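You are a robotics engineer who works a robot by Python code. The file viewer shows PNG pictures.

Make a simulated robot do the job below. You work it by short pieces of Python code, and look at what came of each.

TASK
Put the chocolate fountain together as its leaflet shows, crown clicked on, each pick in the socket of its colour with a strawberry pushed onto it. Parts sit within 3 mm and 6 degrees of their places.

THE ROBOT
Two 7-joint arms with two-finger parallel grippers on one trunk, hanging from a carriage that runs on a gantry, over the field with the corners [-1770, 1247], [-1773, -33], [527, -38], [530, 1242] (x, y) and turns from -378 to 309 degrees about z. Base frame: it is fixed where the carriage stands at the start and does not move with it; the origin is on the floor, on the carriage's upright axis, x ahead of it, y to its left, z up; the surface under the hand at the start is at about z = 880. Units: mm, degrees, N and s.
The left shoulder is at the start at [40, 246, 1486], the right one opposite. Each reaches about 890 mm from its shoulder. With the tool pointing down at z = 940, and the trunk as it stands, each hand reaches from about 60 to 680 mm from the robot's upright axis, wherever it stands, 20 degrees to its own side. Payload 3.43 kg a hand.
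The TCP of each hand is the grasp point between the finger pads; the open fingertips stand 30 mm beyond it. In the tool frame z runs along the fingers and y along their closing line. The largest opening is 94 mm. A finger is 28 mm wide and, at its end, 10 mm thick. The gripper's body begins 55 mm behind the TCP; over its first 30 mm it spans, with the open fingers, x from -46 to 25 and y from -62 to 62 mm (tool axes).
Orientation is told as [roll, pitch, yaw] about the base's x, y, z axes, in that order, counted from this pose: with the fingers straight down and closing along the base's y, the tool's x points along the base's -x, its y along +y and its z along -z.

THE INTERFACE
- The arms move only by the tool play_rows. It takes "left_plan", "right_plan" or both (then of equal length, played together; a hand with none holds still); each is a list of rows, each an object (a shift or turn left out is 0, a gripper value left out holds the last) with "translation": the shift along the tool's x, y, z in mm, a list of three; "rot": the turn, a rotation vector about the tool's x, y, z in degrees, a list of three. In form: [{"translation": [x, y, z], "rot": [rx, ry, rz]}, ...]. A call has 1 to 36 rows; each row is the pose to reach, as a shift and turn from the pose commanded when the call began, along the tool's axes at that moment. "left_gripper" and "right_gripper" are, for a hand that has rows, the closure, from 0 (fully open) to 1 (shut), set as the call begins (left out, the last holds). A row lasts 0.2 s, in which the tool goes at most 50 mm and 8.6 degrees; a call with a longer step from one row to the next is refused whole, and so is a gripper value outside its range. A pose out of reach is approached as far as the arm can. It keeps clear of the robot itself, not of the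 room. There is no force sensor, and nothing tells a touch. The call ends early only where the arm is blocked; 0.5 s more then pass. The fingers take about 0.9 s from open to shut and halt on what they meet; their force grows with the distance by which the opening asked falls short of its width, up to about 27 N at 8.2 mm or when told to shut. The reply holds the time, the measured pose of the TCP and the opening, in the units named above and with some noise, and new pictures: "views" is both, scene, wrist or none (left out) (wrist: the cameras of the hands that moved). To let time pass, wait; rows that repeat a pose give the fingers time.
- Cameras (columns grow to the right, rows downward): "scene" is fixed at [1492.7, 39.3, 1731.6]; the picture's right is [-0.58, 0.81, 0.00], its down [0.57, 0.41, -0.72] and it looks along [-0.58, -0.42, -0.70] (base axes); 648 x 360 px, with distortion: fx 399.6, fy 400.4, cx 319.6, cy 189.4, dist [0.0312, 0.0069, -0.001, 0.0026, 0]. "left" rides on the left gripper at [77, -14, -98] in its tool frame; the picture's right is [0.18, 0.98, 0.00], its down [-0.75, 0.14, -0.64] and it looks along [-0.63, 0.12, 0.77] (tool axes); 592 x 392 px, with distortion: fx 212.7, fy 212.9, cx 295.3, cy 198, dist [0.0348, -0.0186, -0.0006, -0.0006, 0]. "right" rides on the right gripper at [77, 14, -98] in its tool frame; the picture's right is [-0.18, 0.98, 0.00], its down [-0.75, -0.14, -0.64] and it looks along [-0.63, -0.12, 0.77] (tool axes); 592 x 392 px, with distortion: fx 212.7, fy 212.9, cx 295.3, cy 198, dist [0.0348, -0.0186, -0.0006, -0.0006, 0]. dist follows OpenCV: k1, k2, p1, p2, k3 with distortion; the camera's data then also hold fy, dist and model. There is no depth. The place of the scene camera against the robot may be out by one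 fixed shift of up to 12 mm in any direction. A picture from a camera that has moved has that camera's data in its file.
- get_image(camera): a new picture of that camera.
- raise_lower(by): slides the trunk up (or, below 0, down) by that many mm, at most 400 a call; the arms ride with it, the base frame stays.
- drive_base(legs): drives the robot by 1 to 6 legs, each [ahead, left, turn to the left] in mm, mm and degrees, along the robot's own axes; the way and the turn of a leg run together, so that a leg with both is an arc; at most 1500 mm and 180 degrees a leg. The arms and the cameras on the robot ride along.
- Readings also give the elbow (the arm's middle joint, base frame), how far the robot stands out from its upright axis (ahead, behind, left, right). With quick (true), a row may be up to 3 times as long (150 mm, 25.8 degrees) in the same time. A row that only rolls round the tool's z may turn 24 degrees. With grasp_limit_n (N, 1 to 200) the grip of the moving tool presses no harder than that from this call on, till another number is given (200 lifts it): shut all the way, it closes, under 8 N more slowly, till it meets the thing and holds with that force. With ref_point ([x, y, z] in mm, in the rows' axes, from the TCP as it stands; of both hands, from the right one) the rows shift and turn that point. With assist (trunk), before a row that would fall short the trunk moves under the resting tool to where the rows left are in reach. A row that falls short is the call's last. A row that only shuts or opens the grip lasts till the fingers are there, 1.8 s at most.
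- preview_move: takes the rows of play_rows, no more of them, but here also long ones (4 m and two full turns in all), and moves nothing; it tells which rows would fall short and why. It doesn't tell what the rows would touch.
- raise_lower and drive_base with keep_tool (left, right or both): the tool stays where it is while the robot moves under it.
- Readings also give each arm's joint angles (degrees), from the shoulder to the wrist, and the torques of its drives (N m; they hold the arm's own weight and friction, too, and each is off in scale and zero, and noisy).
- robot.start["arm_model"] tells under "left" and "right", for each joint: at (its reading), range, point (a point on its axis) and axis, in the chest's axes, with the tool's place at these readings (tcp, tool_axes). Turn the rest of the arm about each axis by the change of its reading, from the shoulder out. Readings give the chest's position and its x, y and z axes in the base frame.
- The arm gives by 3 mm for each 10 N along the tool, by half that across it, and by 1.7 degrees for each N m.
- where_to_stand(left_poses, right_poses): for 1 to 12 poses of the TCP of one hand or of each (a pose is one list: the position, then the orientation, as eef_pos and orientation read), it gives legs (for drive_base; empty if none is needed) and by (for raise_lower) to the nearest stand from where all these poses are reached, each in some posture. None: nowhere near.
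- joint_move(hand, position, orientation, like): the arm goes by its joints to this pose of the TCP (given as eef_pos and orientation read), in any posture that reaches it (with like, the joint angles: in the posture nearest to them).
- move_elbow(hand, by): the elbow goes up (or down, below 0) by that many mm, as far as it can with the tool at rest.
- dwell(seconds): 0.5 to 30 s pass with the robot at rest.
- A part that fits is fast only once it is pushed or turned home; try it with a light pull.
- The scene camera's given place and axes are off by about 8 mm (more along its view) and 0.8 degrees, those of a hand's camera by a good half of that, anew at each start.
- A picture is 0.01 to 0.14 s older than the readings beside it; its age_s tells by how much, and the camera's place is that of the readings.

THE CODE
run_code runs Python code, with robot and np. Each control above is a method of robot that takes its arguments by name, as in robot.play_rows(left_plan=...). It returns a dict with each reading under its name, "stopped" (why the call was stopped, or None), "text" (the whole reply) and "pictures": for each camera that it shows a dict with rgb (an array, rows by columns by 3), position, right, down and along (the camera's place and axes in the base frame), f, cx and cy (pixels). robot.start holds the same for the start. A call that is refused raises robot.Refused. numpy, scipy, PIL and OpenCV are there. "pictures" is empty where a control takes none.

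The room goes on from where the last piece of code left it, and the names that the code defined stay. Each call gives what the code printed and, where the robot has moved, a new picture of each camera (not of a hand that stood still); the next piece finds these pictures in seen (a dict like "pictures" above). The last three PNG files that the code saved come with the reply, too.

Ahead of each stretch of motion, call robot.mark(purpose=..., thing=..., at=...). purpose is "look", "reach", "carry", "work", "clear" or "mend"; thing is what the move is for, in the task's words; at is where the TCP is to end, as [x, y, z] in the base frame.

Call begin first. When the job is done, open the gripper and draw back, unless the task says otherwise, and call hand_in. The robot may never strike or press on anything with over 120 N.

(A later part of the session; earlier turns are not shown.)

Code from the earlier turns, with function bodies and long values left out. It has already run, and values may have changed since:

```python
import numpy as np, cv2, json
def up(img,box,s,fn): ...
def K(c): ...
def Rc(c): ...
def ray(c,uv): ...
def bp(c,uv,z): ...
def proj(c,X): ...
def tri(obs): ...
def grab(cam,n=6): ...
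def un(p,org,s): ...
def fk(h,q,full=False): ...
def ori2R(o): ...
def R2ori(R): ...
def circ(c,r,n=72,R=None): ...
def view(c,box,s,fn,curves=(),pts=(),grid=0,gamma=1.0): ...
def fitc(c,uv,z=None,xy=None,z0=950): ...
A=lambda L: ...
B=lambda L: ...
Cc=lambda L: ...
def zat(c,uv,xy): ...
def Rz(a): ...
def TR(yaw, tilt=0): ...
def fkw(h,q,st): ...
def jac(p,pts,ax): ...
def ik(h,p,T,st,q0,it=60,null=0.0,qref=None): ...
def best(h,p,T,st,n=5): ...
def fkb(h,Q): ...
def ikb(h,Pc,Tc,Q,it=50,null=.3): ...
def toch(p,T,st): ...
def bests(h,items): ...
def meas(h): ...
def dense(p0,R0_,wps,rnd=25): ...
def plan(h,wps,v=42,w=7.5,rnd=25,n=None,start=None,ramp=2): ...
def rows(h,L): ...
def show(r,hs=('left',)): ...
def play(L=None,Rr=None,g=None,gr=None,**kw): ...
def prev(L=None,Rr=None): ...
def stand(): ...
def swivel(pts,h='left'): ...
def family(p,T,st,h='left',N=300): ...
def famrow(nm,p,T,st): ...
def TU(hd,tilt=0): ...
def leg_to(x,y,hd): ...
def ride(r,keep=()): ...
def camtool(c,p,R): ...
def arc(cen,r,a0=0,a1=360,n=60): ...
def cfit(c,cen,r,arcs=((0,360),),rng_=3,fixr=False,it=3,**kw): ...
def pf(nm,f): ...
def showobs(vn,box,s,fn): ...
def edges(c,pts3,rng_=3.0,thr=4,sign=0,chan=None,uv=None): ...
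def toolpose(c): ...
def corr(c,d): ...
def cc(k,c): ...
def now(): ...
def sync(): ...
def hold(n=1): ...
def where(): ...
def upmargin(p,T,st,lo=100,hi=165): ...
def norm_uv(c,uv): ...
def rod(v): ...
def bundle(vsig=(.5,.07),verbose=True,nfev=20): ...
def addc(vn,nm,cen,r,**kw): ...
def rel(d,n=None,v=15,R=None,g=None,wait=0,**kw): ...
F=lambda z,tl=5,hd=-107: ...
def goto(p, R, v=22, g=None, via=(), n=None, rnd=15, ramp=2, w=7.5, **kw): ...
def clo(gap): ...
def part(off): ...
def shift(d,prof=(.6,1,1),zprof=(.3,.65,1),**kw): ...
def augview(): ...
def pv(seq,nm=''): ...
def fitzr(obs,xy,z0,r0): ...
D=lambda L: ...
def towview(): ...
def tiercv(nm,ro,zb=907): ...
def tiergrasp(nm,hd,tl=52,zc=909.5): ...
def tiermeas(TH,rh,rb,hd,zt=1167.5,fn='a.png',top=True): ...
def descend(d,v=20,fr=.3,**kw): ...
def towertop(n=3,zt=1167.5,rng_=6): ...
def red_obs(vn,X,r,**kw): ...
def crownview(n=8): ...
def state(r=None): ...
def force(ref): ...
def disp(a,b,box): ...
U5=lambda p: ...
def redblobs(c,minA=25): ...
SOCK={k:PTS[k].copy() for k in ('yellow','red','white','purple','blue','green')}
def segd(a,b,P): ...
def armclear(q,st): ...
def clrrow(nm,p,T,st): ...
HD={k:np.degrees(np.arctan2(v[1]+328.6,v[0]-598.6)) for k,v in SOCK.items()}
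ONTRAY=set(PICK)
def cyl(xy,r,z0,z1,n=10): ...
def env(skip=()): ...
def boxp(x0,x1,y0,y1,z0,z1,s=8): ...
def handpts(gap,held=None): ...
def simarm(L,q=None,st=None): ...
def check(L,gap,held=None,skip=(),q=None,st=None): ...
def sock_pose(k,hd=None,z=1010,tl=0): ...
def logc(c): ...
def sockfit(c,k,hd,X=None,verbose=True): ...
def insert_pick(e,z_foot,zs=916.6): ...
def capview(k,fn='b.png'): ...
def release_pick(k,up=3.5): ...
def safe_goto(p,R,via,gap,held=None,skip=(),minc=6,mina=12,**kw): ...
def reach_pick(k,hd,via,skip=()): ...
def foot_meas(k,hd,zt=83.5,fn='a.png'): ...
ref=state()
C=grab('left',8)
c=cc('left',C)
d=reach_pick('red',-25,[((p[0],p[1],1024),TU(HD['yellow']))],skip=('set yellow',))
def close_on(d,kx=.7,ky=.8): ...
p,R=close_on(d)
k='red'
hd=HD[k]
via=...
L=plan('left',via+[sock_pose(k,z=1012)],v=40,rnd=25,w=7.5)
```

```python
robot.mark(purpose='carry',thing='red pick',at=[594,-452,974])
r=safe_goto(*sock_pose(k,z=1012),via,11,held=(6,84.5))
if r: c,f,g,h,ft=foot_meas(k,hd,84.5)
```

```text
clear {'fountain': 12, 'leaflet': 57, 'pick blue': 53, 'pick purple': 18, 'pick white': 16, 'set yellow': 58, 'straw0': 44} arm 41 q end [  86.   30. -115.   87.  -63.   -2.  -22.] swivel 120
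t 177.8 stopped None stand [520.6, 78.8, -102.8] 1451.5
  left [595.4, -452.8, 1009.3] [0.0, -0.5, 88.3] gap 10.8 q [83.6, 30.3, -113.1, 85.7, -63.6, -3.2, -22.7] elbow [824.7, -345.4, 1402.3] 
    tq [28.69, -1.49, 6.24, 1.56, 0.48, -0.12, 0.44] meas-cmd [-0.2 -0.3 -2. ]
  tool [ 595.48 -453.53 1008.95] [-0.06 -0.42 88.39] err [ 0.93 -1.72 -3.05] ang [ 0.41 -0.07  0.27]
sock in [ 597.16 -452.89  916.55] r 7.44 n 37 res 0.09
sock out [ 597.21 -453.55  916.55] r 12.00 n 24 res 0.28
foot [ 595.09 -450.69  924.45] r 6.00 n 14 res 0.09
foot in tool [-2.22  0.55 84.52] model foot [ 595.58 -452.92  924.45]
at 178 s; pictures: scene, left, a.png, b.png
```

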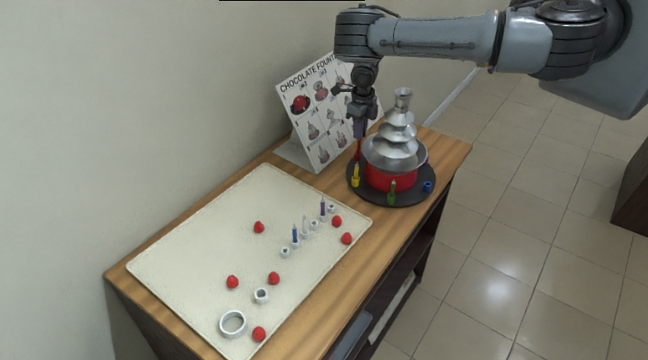

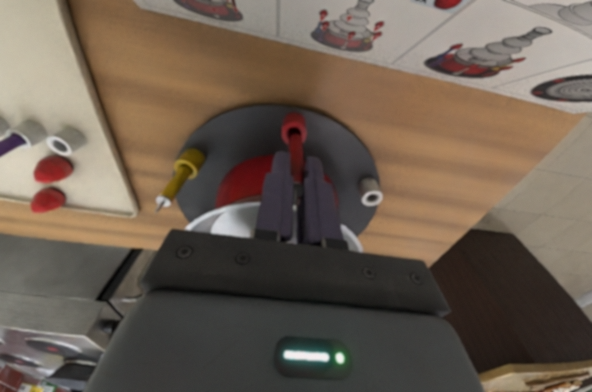

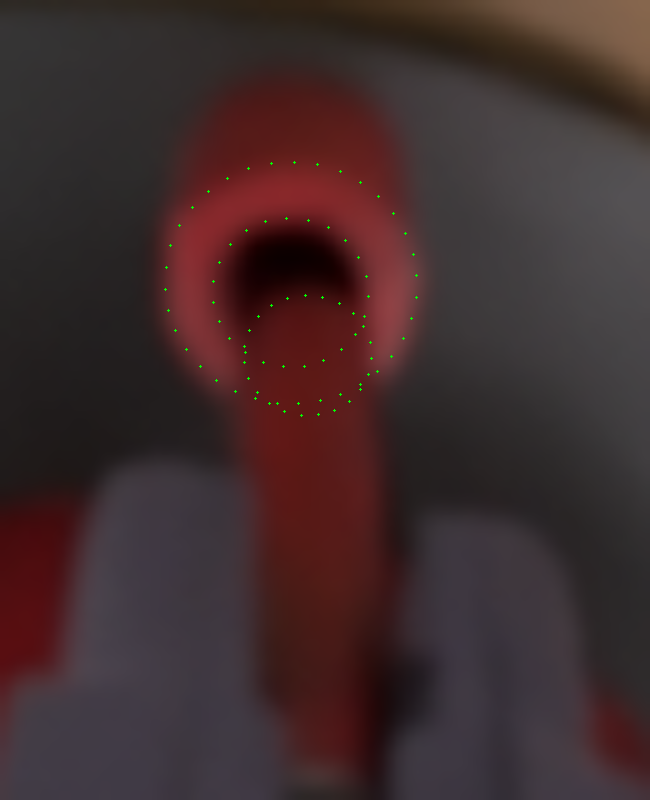

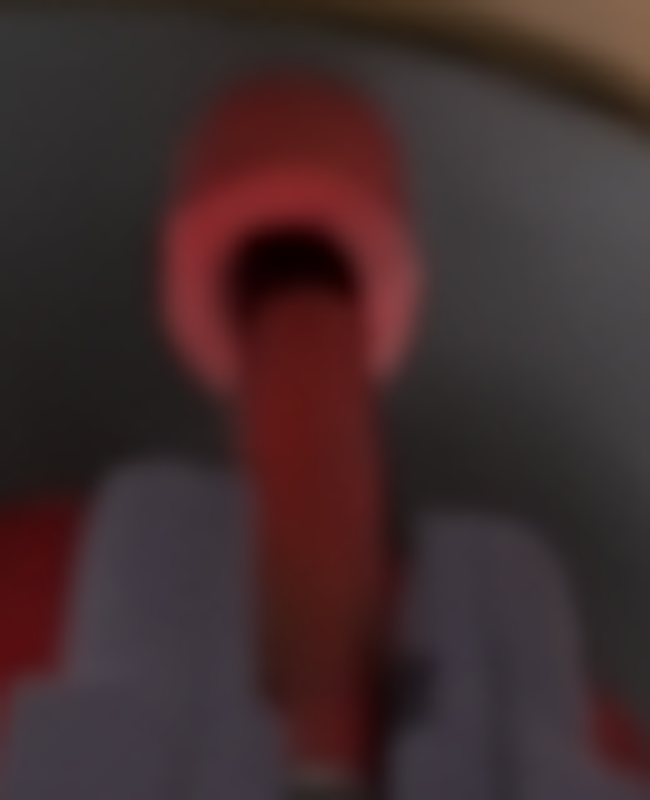

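```python
def est_err(f,g,h,ft,hd):
    u=np.array([np.cos(np.radians(hd)),np.sin(np.radians(hd))])
    foot=.5*(h[0][:2]+1.0*u)+.5*ft[:2]
    return ((f[0]+g[0])/2)[:2]-foot
def seat_pick(k,e,ft,zt):
    ref,fz=insert_pick(e,ft[2])
    if fz>5: print('force at the mouth'); return False
    robot.mark(purpose='work',thing=k+' pick',at=np.r_[SOCK[k][:2],973].round().tolist())
    ref=state(); z=(now()[0][2]+now()[0][2])/2
    dz=min(890+zt-3.5-z,-20)
    dz=max(dz,-26.5)
    r=shift([0,0,dz],prof=(1,1,1,1),zprof=(.35,.7,.9,1)); fz=force(ref)
    C=grab('left',8); c=cc('left',C); view(c,(265,105,330,205),8,'a.png'); return fz
e=est_err(f,g,h,ft,hd); print(e)
fz=seat_pick(k,e,ft,84.5)
```

```text
[ 1.86714337 -0.91688764]
t 178.9 stopped None stand [520.6, 78.8, -102.8] 1451.5
  left [596.8, -453.7, 997.2] [0.1, -0.5, 88.3] gap 10.8 q [82.5, 30.1, -113.5, 84.4, -62.5, -3.5, -23.7] elbow [822.9, -347.7, 1400.2] 
    tq [28.74, -1.0, 5.21, 1.43, 0.31, -0.08, 0.32] meas-cmd [-0.6 -0.3 -1.2]
   push up on tool 1.5 N; fk z moved -10.92; read z 997.2 cam z 997.66
t 179.9 stopped None stand [520.6, 78.9, -102.8] 1451.7
  left [596.5, -454.4, 974.8] [0.1, -0.8, 88.4] gap 10.8 q [80.0, 28.7, -114.1, 80.9, -60.4, -3.5, -25.5] elbow [814.4, -345.2, 1386.6] 
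    tq [25.55, -1.73, 4.64, -0.64, 0.65, -0.76, 0.42] meas-cmd [-0.9 -1.   2.9]
   push up on tool 5.2 N; fk z moved -23.11; read z 974.8 cam z 974.96
at 180 s; pictures: scene, left, a.png
```

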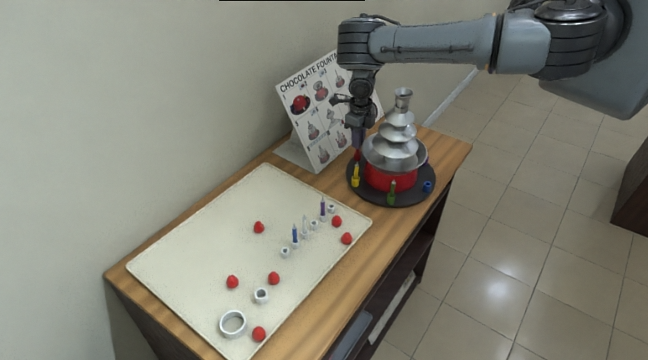

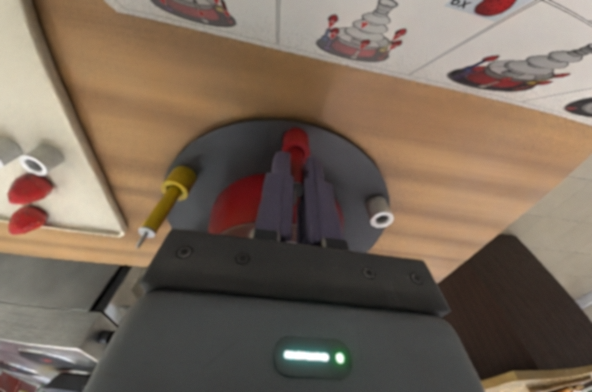

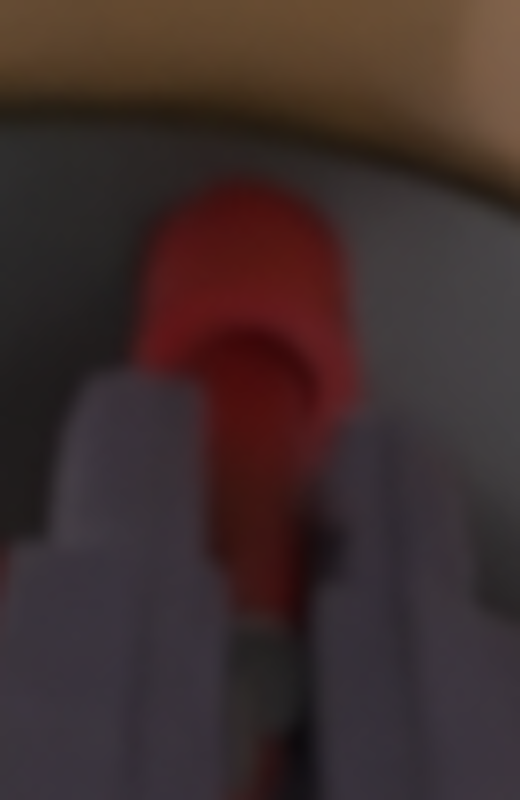

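```python
release_pick('red',up=2.5)
p,R=now()
d=reach_pick('white',-140,[((p[0],p[1],1024),TU(HD['red'])),((720,-462,1034),TU(-100))],skip=('set red',))
```

```text
t 180.7 stopped None stand [520.6, 78.8, -102.8] 1451.4
  left [598.8, -455.0, 974.8] [-0.2, -0.3, 88.5] gap 31.9 q [80.8, 28.4, -115.7, 81.3, -59.5, -3.3, -24.6] elbow [812.5, -345.8, 1390.3] 
    tq [29.09, -1.9, 5.36, 1.68, 0.35, -0.08, 0.47] meas-cmd [ 1.4 -1.6  0.4]
  clear {'fountain': 15, 'leaflet': 39, 'pick blue': 10, 'pick purple': 23, 'set yellow': 50} arm 39 q end [  91.   72. -135.   90.  -46.    0. -109.] swivel 134
t 184.0 stopped None stand [520.6, 78.8, -102.8] 1451.5
  left [953.3, -396.6, 967.2] [0.0, 0.0, 40.0] gap 31.9 q [79.9, 75.6, -119.8, 90.7, -50.4, -2.8, -112.0] elbow [1040.9, -198.0, 1415.2] 
    tq [15.54, -0.11, 5.66, 1.34, 0.46, -0.08, 0.49] meas-cmd [-0.4  0.4  0.9]
  tool [ 952.44 -396.65  967.56] [ 0.16  0.06 40.03] err [-2.26  2.    1.56] ang [0.08 0.15 0.03]
cap [ 955.88 -397.26  960.  ] r 6.00 n 56 res 0.21
cap in tool [-2.25 -2.7   7.55]
at 184 s; pictures: scene, left, b.png, a.png
```

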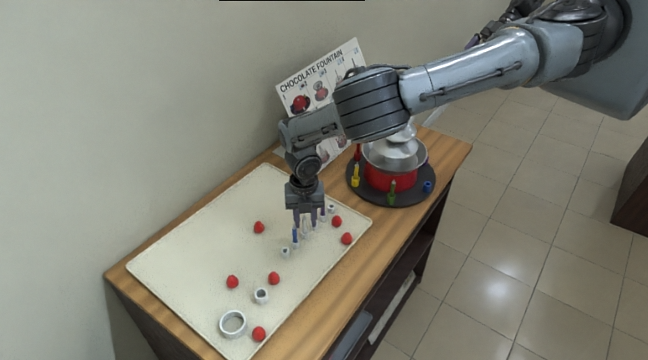

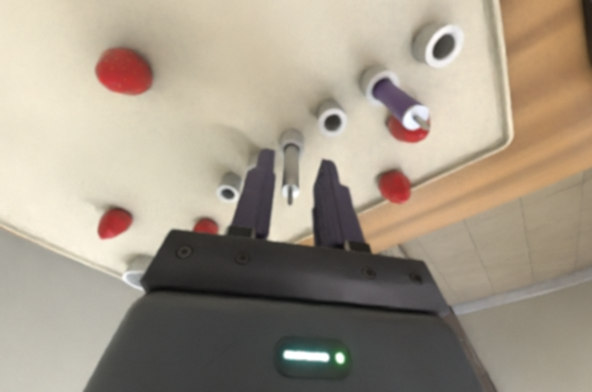

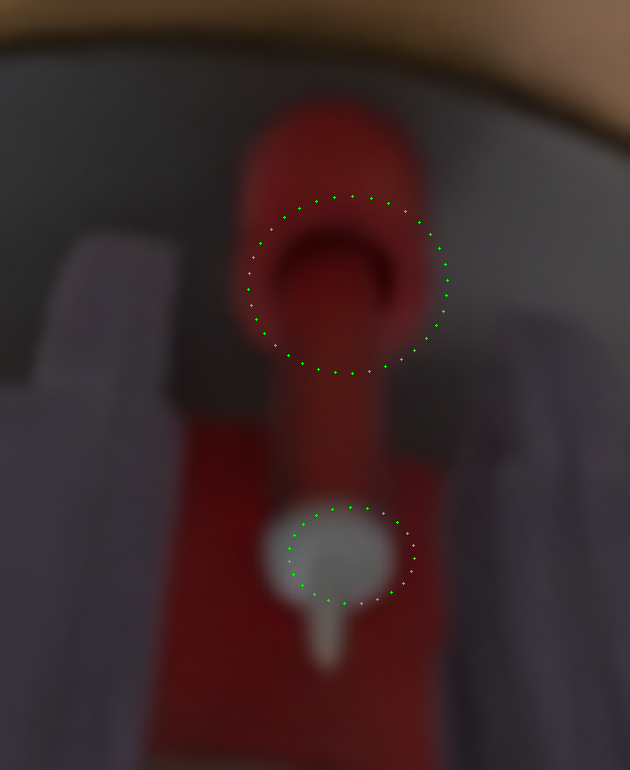

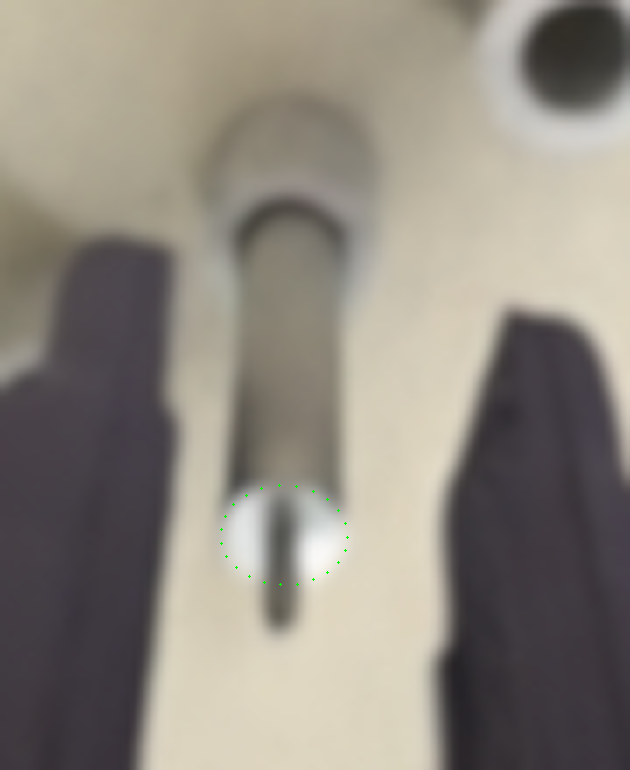

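```python
p,R=close_on(d)
ONTRAY.discard('white')
k='white'; hd=HD[k]
via=[((p[0],p[1],1005),TU(-140)),((p[0]-8,p[1]-28,1066),TU(-140)),((720,-465,1078),TU(-140)),((590,-480,1078),TU(-142)),((500,-430,1060),TU(-148)),((SOCK[k][0]-3,SOCK[k][1]-4,1035),TU(hd))]
L=plan('left',via+[sock_pose(k,z=1012)],v=40,rnd=25,w=7.5)
check(L,11,held=(6,84.5))
print(len(L))
```

```text
t 185.0 stopped None stand [520.6, 78.8, -102.8] 1451.4
  left [956.8, -396.0, 967.1] [-0.1, 0.0, 40.0] gap 10.9 q [79.9, 75.7, -119.8, 90.3, -50.3, -2.6, -112.4] elbow [1038.9, -194.2, 1417.3] 
    tq [16.06, 0.27, 5.24, 1.74, 0.26, -0.01, 0.44] meas-cmd [0.5 1.6 0.8]
  tool [ 956.1  -397.74  966.34] [ 0.13  0.07 39.99] vs cmd [-0.19 -0.13  0.04]
  clear {'fountain': 14, 'pick blue': 11, 'pick purple': 38, 'set red': 21} arm 43 q end [  81.   17. -109.   87.  -68.   -8.  -69.] swivel 112
18
at 185 s; pictures: scene, left
```

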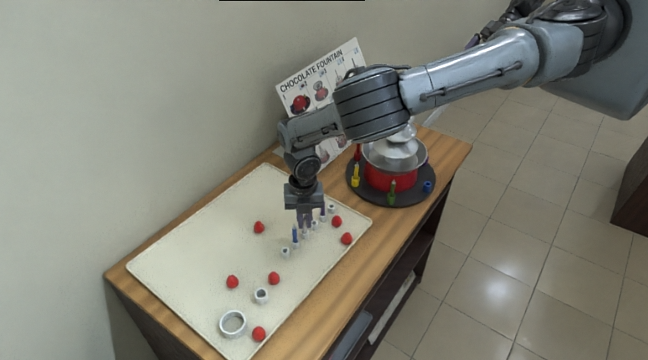

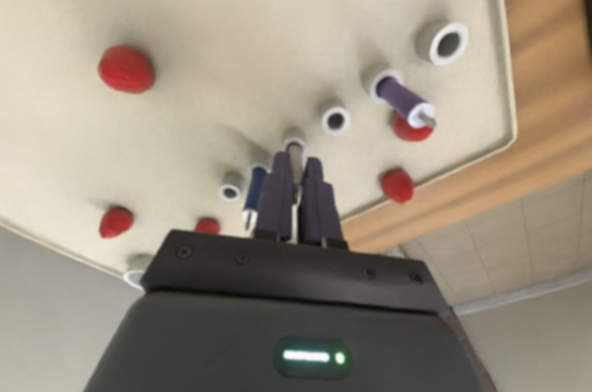

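```python
robot.mark(purpose='carry',thing='white pick',at=[489,-388,974])
r=safe_goto(*sock_pose(k,z=1012),via,11,held=(6,84))
if r: c,f,g,h,ft=foot_meas(k,hd,84); print(est_err(f,g,h,ft,hd))
```

```text
clear {'fountain': 14, 'pick blue': 11, 'pick purple': 38, 'set red': 21} arm 43 q end [  81.   17. -109.   87.  -68.   -8.  -69.] swivel 112
t 189.0 stopped None stand [520.6, 78.8, -102.8] 1452.3
  left [489.4, -389.9, 1011.4] [-0.3, 0.1, 28.7] gap 10.9 q [80.8, 17.8, -109.0, 87.8, -67.9, -8.2, -68.0] elbow [749.5, -352.4, 1388.8] 
    tq [28.62, -2.37, 5.91, 2.23, 0.53, -0.06, 0.41] meas-cmd [-0.2 -1.9 -0.6]
  tool [ 490.93 -389.56 1012.05] [-0.24  0.07 28.85] err [ 1.5  -1.4   0.05] ang [-0.24 -0.06  0.23]
sock in [ 490.8  -388.77  916.58] r 6.60 n 38 res 0.09
sock out [ 491.42 -388.46  916.58] r 12.00 n 21 res 0.10
foot [ 492.37 -388.97  928.05] r 6.00 n 17 res 0.09
foot in tool [-1.65  0.17 84.  ] model foot [ 491.01 -389.91  928.05]
[-0.14078923  1.06449436]
at 189 s; pictures: scene, left, a.png, b.png
```

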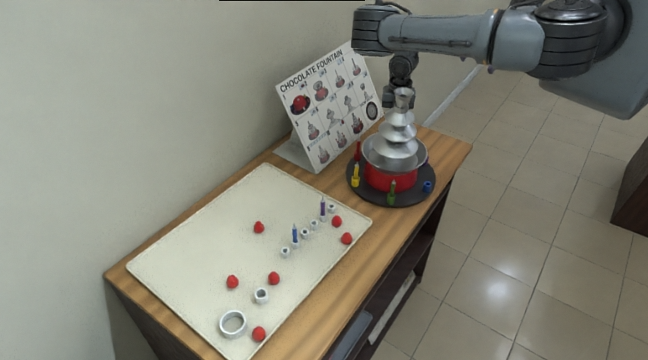

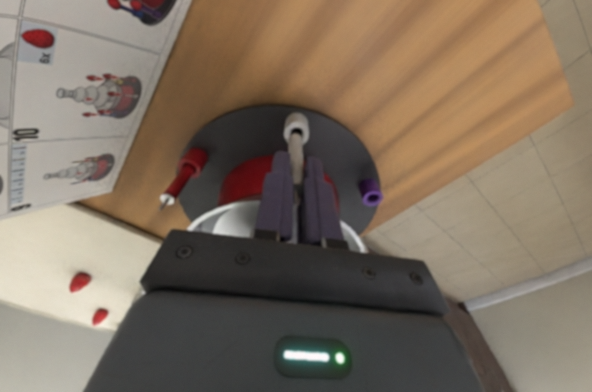

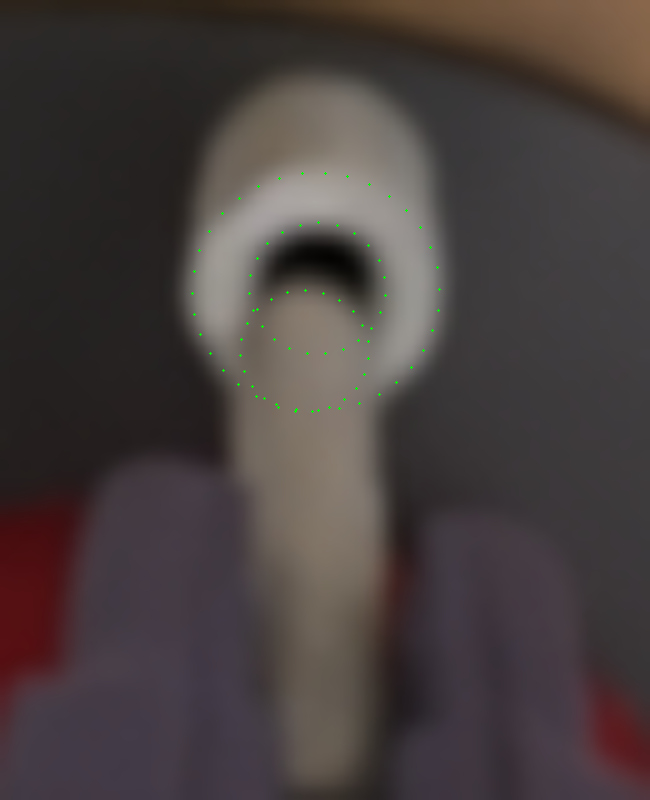

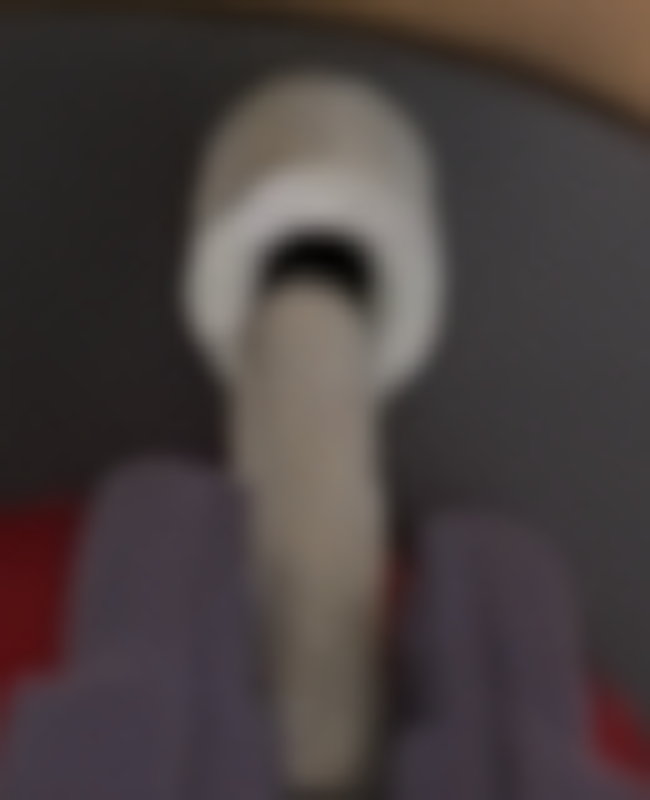

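```python
e=est_err(f,g,h,ft,hd)
fz=seat_pick(k,e,ft,84)
```

```text
t 190.1 stopped None stand [520.6, 78.8, -102.8] 1452.3
  left [489.2, -388.4, 992.8] [-0.3, 0.1, 28.7] gap 10.9 q [79.1, 17.0, -109.8, 85.8, -66.3, -9.0, -69.1] elbow [745.5, -349.0, 1379.5] 
    tq [28.18, -2.15, 6.5, 2.18, 0.65, -0.05, 0.4] meas-cmd [-0.3 -1.4 -2.7]
   push up on tool -0.4 N; fk z moved -17.21; read z 992.8 cam z 994.96
t 191.1 stopped None stand [520.6, 78.8, -102.8] 1452.5
  left [490.4, -389.6, 972.8] [0.0, -0.2, 28.3] gap 10.9 q [77.1, 15.8, -111.0, 82.5, -64.4, -9.3, -71.4] elbow [741.7, -345.7, 1370.0] 
    tq [24.26, -3.67, 4.85, 1.63, 1.73, -0.42, 0.35] meas-cmd [ 0.9 -2.6  1.8]
   push up on tool 7.7 N; fk z moved -21.69; read z 972.8 cam z 974.64
at 191 s; pictures: scene, left, a.png
```

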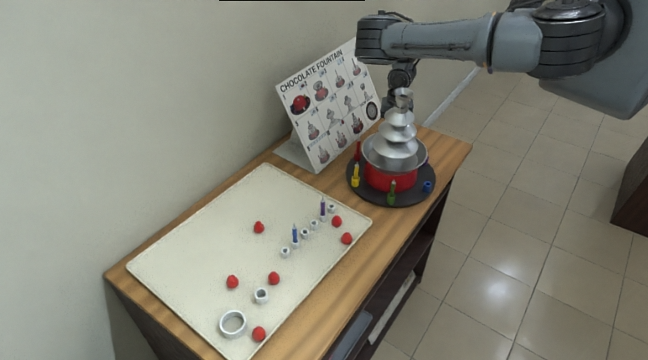

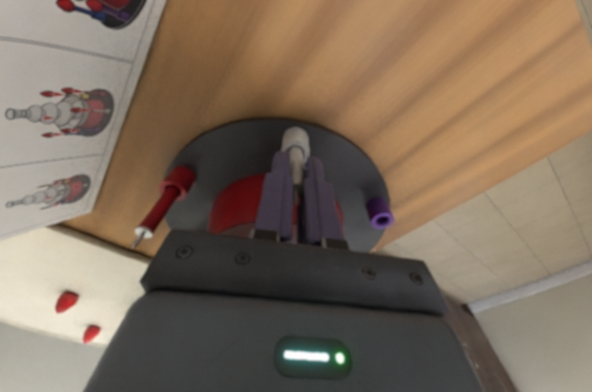

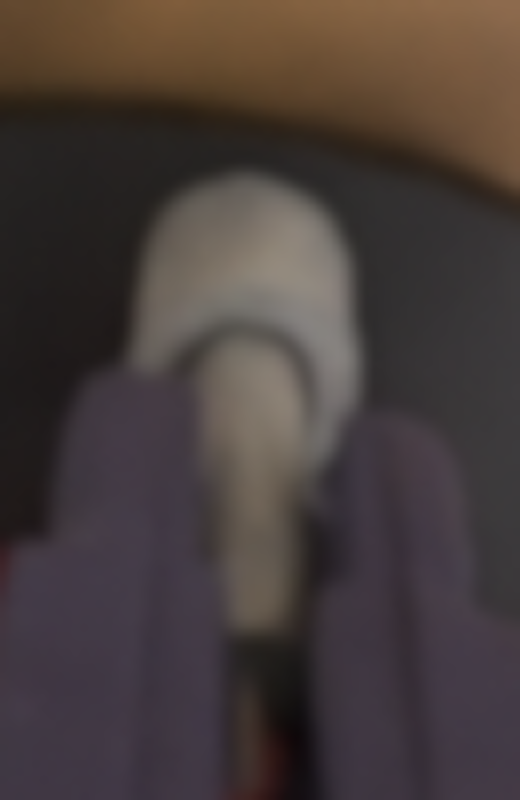

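```python
release_pick('white',up=3)
p,R=now()
d=reach_pick('purple',-168,[((p[0],p[1],1024),TU(HD['white'])),((505,-440,1034),TU(-150)),((590,-482,1036),TU(-148)),((720,-470,1036),TU(-150))],skip=('set white',))
```

```text
t 191.8 stopped None stand [520.5, 78.8, -102.9] 1452.2
  left [488.1, -390.2, 972.4] [0.0, -0.3, 28.2] gap 31.9 q [77.1, 15.6, -111.0, 82.3, -64.5, -9.2, -71.5] elbow [736.9, -348.2, 1364.0] 
    tq [27.04, -2.42, 6.0, 2.38, 0.5, -0.2, 0.46] meas-cmd [-1.4 -3.2 -1.6]
  clear {'fountain': 15, 'set yellow': 53, 'set red': 26, 'straw0': 23} arm 38 q end [  83.   68. -123.   96.  -50.   -7. -128.] swivel 127
t 195.4 stopped None stand [520.6, 78.8, -102.8] 1448.5
  left [877.2, -396.6, 964.9] [-0.2, 0.0, 12.1] gap 31.9 q [82.8, 69.3, -122.5, 97.4, -51.0, -7.3, -128.4] elbow [1017.9, -225.1, 1414.9] 
    tq [18.63, -0.57, 5.01, 2.62, 0.45, 0.03, 0.33] meas-cmd [ 1.3 -2.6 -1.6]
  tool [ 876.95 -396.83  966.61] [-0.17  0.19 12.14] err [ 2.05 -1.28  0.61] ang [-0.2   0.15  0.14]
cap [ 874.13 -395.73  960.  ] r 6.00 n 39 res 0.43
cap in tool [2.5  1.69 6.61]
at 195 s; pictures: scene, left, b.png, a.png
```

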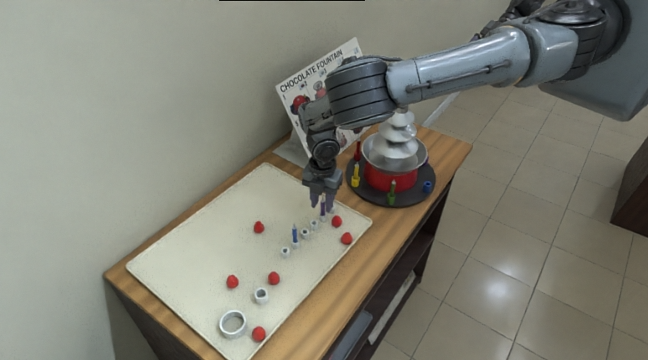

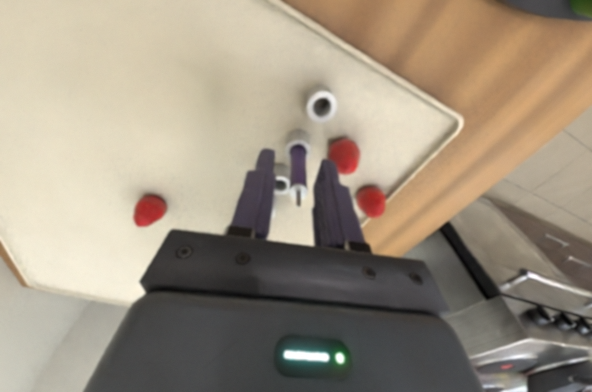

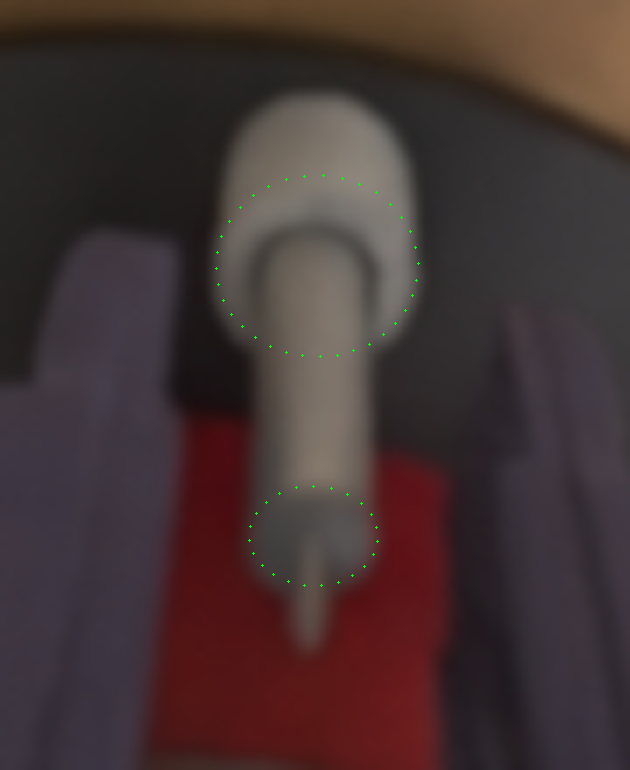

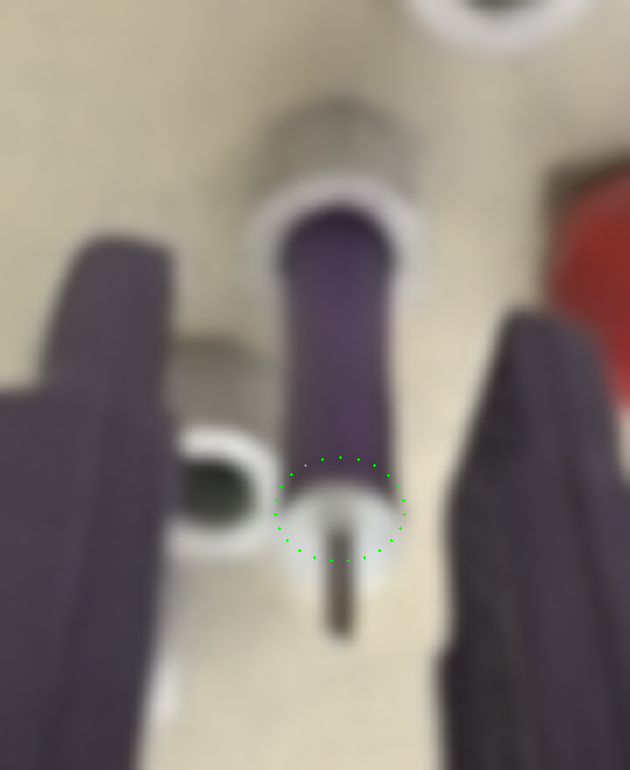

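```python
p,R=close_on(np.array([0,1.7,0]))
ONTRAY.discard('purple')
k='purple'; hd=-211
via=[((p[0],p[1],1003),TU(-168)),((p[0]-6,p[1]+22,1030),TU(-170)),((780,-235,1030),TU(-185)),((690,-180,1026),TU(-200)),((580,-172,1026),TU(-208)),((505,-215,1026),TU(-211)),((SOCK[k][0]-2,SOCK[k][1]+8,1024),TU(hd))]
L=plan('left',via+[sock_pose(k,hd,z=1012)],v=40,rnd=25,w=7.5)
check(L,11,held=(6,83.5))
print(len(L)); prev(L)
```

```text
t 196.5 stopped None stand [520.6, 78.8, -102.8] 1448.5
  left [875.5, -393.4, 967.0] [-0.2, 0.1, 12.1] gap 10.9 q [82.7, 69.4, -122.5, 97.8, -51.0, -7.5, -128.2] elbow [1019.3, -224.7, 1411.5] 
    tq [18.29, -1.23, 5.82, 1.66, 0.45, -0.11, 0.46] meas-cmd [-0.1 -0.7  0.5]
  tool [ 874.16 -395.37  967.2 ] [-0.2   0.18 12.15] vs cmd [-1.44 -2.72  0.66]
  clear {'fountain': 14, 'set green': 52, 'straw0': 21} arm 43 q end [  81.   16. -112.  109.  -69.  -16. -107.] swivel 109
17
17 rows: every row is in reach
at 197 s; pictures: scene, left
```

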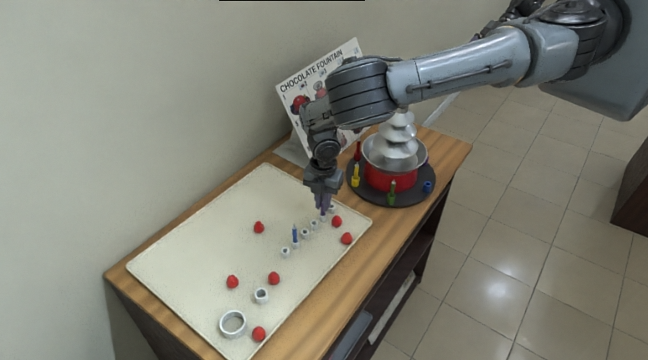

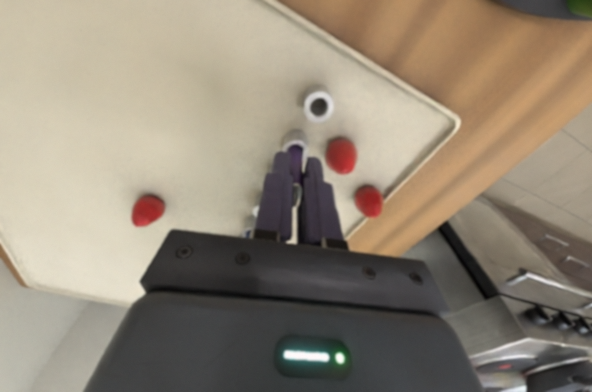

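```python
via=[((p[0],p[1],1012),TU(-168)),((p[0]-12,p[1]+30,1036),TU(-170)),((780,-235,1030),TU(-185)),((690,-180,1026),TU(-200)),((580,-172,1026),TU(-208)),((505,-215,1026),TU(-211)),((SOCK[k][0]-2,SOCK[k][1]+8,1024),TU(hd))]
robot.mark(purpose='carry',thing='purple pick',at=[492,-264,974])
r=safe_goto(*sock_pose(k,hd,z=1012),via,11,held=(6,84))
if r: c,f,g,h,ft=foot_meas(k,hd,84); print(est_err(f,g,h,ft,hd))
```

```text
clear {'fountain': 14, 'set green': 52, 'straw0': 20} arm 43 q end [  81.   16. -112.  109.  -69.  -16. -107.] swivel 109
t 200.4 stopped None stand [520.6, 78.8, -102.8] 1449.9
  left [493.9, -264.1, 1012.0] [-0.1, 0.2, -30.9] gap 10.9 q [81.7, 16.3, -113.7, 109.6, -67.5, -16.2, -105.9] elbow [740.6, -354.4, 1390.3] 
    tq [22.87, -2.46, 5.78, 3.59, 0.6, -0.13, 0.4] meas-cmd [ 0.4 -2.3  0.7]
  tool [ 493.24 -265.16 1011.87] [ -0.23   0.21 -30.82] err [ 1.14 -0.62 -0.13] ang [-0.09  0.3   0.18]
sock in [ 492.47 -265.78  916.53] r 6.69 n 38 res 0.09
sock out [ 493.09 -265.86  916.53] r 12.00 n 24 res 0.20
Traceback (most recent call last):
  File "code99", line 7, in foot_meas
    h=pf('foot',cfit(c,ft,6,sign=-1,rng_=2.5,thr=.5,arcs=((hd-45,hd+45),),fixr=True))
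                ~~~~^^^^^^^^^^^^^^^^^^^^^^^^^^^^^^^^^^^^^^^^^^^^^^^^^^^^^^^^^^^^^^^^
  File "code19", line 22, in cfit
    P=bp(c,uv,cen[2])[:,:2]
      ~~^^^^^^^^^^^^^
  File "code2", line 12, in bp
    d=ray(c,uv); o=np.array(c['position'],float)
  File "code2", line 8, in ray
    p=cv2.undistortPoints(np.array(uv,float).reshape(-1,1,2),K(c),np.array(c['dist'],float)).reshape(-1,2)
      ~~~~~~~~~~~~~~~~~~~^^^^^^^^^^^^^^^^^^^^^^^^^^^^^^^^^^^^^^^^^^^^^^^^^^^^^^^^^^^^^^^^^^^
cv2.error: OpenCV(4.12.0) /io/opencv/modules/calib3d/src/undistort.dispatch.cpp:347: error: (-215:Assertion failed) CV_IS_MAT(_src) && CV_IS_MAT(_dst) && (_src->rows == 1 || _src->cols == 1) && (_dst->rows == 1 || _dst->cols == 1) && _src->cols + _src->rows - 1 == _dst->rows + _dst->cols - 1 && (CV_MAT_TYPE(_src->type) == CV_32FC2 || CV_MAT_TYPE(_src->type) == CV_64FC2) && (CV_MAT_TYPE(_dst->type) == CV_32FC2 || CV_MAT_TYPE(_dst->type) == CV_64FC2) in function 'cvUndistortPointsInternal'
at 200 s; pictures: scene, left
```

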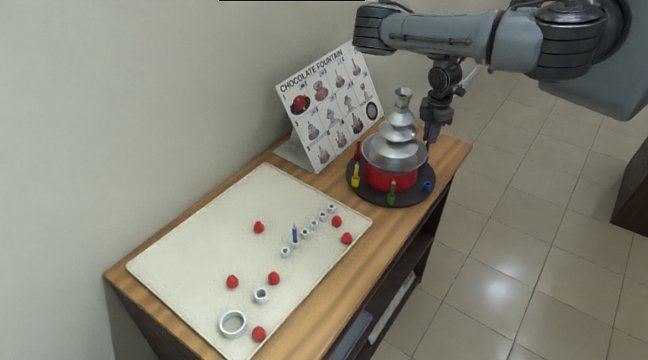

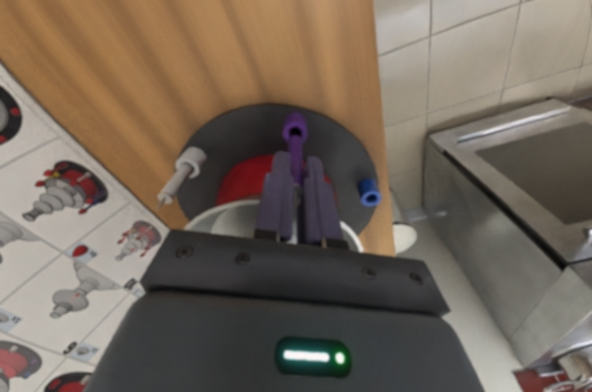

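```python
C=grab('left',16); c=cc('left',C); p,R=toolpose(C)
f,g=sockfit(c,k,hd); ft=p+R@np.array([0,0,84]); print(ft, (f[0]+g[0])/2-ft)
view(c,(265,105,330,185),10,'a.png',[circ(f[0],f[1],24),circ(g[0],12,36),circ(ft,6,24)],gamma=.55)
view(c,(265,105,330,185),10,'b.png',gamma=.55)
```

```text
sock in [ 492.42 -265.72  916.53] r 6.63 n 38 res 0.09
sock out [ 493.32 -265.98  916.53] r 12.00 n 24 res 0.19
[ 492.80549356 -265.2917517   927.86755486] [  0.06547199  -0.55900103 -11.34243966]
at 200 s; pictures: a.png, b.png
```

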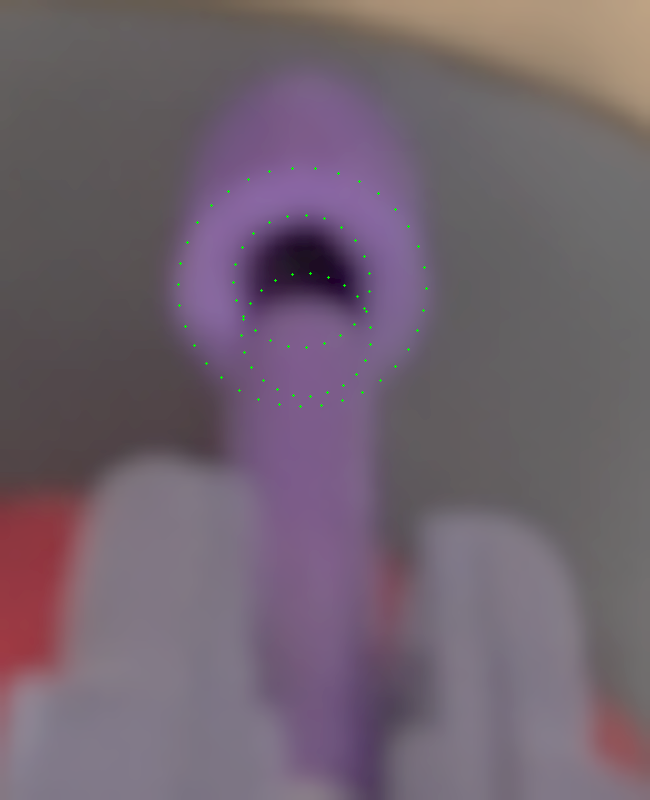

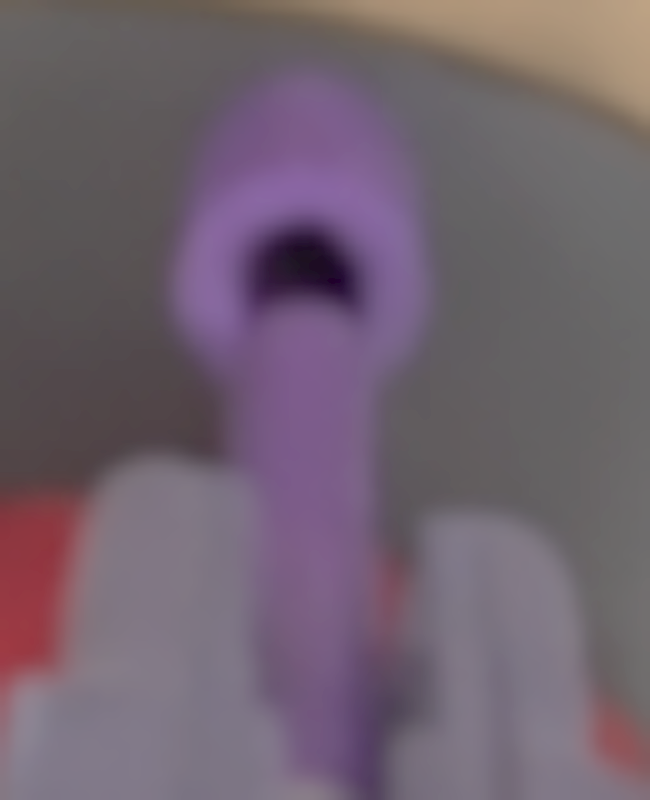

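```python
def foot_meas(k,hd,zt=83.5,fn='a.png'):
    C=grab('left',16); c=cc('left',C); p,R=toolpose(C)
    f,g=sockfit(c,k,hd)
    ft=p+R@np.array([0,0,zt])
    h=pf('foot',cfit(c,p+R@np.array([-1.5,0,zt]),6,sign=-1,rng_=3,thr=.15,arcs=((hd-45,hd+45),),fixr=True))
    print('foot in tool',(R.T@(h[0]-p)).round(2),'model foot',ft.round(2))
    view(c,(265,105,330,185),10,fn,[circ(f[0],f[1],24),circ(g[0],12,36),circ(h[0],6,24)],gamma=.6)
    return c,f,g,h,ft
c,f,g,h,ft=foot_meas(k,hd,84); print(est_err(f,g,h,ft,hd))
```

```text
sock in [ 492.39 -265.68  916.53] r 6.65 n 38 res 0.09
sock out [ 493.13 -265.86  916.53] r 12.00 n 24 res 0.19
foot [ 495.72 -266.7   927.86] r 6.00 n 17 res 0.09
foot in tool [-3.22  0.29 83.99] model foot [ 492.81 -265.29  927.87]
[-1.07810631 -0.03672015]
at 200 s; pictures: a.png
```

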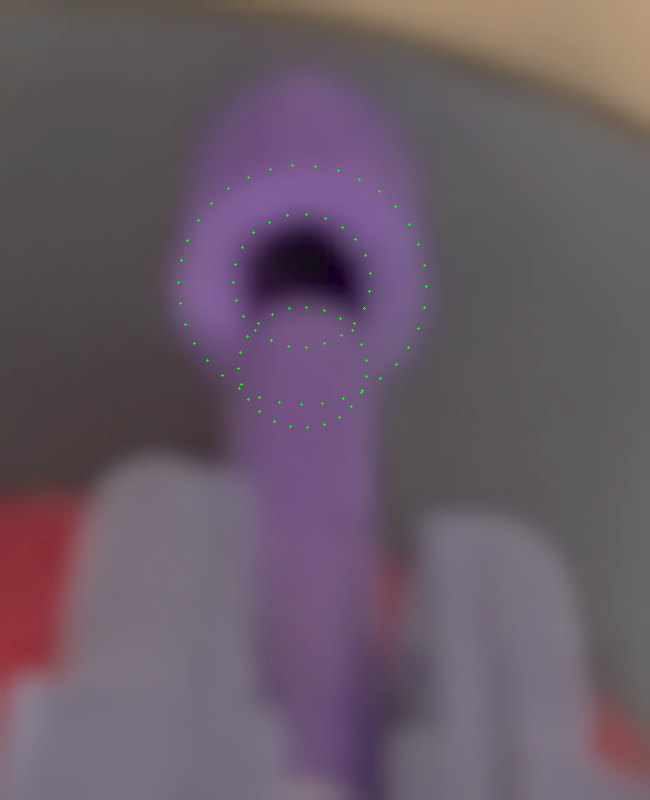

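```python
fz=seat_pick(k,np.array([-1.55,0.3]),ft,83.5)
```

```text
t 201.5 stopped None stand [520.6, 78.8, -102.8] 1449.8
  left [492.2, -263.6, 993.9] [-0.4, -0.1, -30.9] gap 10.9 q [79.8, 15.4, -114.9, 107.3, -66.1, -17.8, -107.2] elbow [739.9, -346.7, 1376.0] 
    tq [23.04, -3.52, 5.66, 4.03, 0.83, 0.3, 0.43] meas-cmd [ 0.2 -2.1 -1.2]
   push up on tool -0.4 N; fk z moved -18.22; read z 993.9 cam z 994.66
t 202.6 stopped None stand [520.6, 78.8, -102.8] 1450.1
  left [490.5, -264.7, 973.3] [-0.4, 0.0, -30.8] gap 10.9 q [77.6, 14.7, -116.2, 104.4, -64.0, -19.0, -109.5] elbow [733.7, -346.2, 1364.0] 
    tq [16.47, -3.45, 3.77, 2.47, 1.24, 0.12, 0.37] meas-cmd [-1.5 -3.2  2.9]
   push up on tool 13.2 N; fk z moved -20.94; read z 973.3 cam z 973.37
at 203 s; pictures: scene, left, a.png
```

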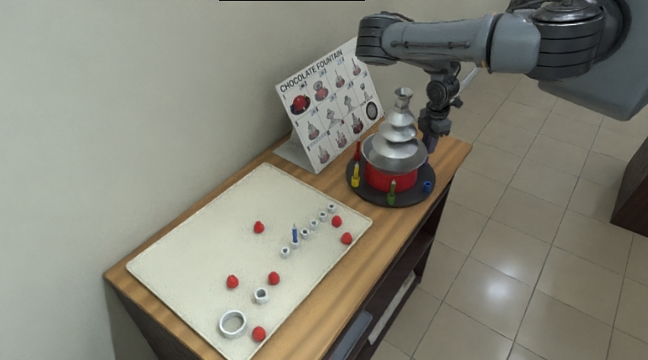

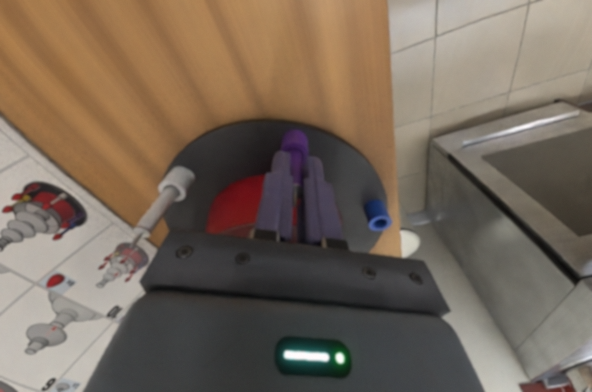

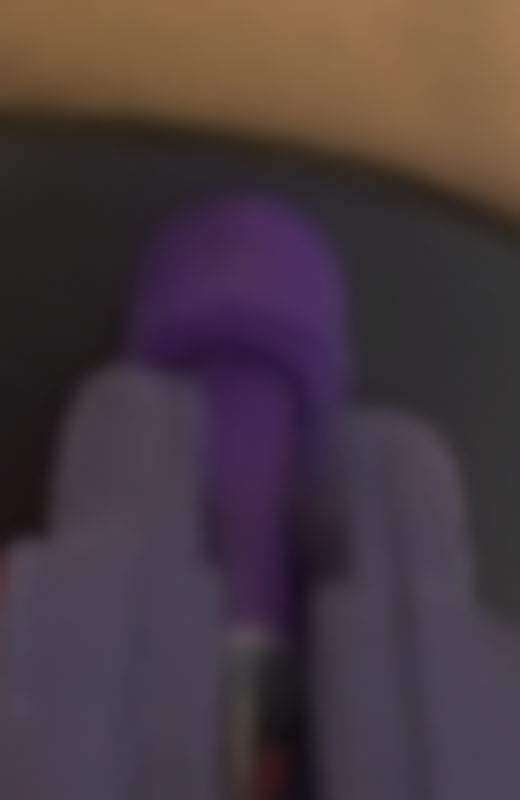

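```python
release_pick('purple',up=3.5)
p,R=now()
d=reach_pick('blue',-170,[((p[0],p[1],1022),TU(-211)),((510,-212,1026),TU(-211)),((590,-176,1026),TU(-208)),((700,-190,1028),TU(-198)),((830,-290,1034),TU(-182))],skip=('set purple',))
```

```text
t 203.4 stopped None stand [520.6, 78.8, -102.8] 1449.7
  left [490.4, -261.0, 972.9] [0.1, 0.1, -31.0] gap 31.6 q [77.5, 14.7, -116.2, 104.2, -64.0, -18.5, -109.7] elbow [733.7, -346.2, 1364.0] 
    tq [23.75, -2.62, 5.54, 3.71, 0.48, -0.01, 0.35] meas-cmd [-1.6  0.5 -1. ]
  clear {'fountain': 17, 'set green': 36} arm 39 q end [  85.   75. -127.   85.  -48.    2. -146.] swivel 133
t 207.9 stopped None stand [520.6, 78.8, -102.8] 1451.2
  left [993.8, -401.1, 966.9] [-0.3, 0.0, 9.7] gap 31.6 q [79.0, 77.1, -119.3, 85.3, -49.7, 0.5, -148.0] elbow [1043.3, -187.8, 1417.1] 
    tq [15.29, -0.44, 4.97, 1.21, 0.44, -0.1, 0.37] meas-cmd [-1.6 -0.9  0.7]
  tool [ 993.66 -403.47  967.78] [-0.25 -0.03  9.88] err [-0.94 -3.27  1.78] ang [-0.25 -0.08 -0.12]
cap [ 996.13 -400.77  960.  ] r 6.00 n 46 res 0.33
cap in tool [-2.9   2.27  7.78]
at 208 s; pictures: scene, left, b.png, a.png
```

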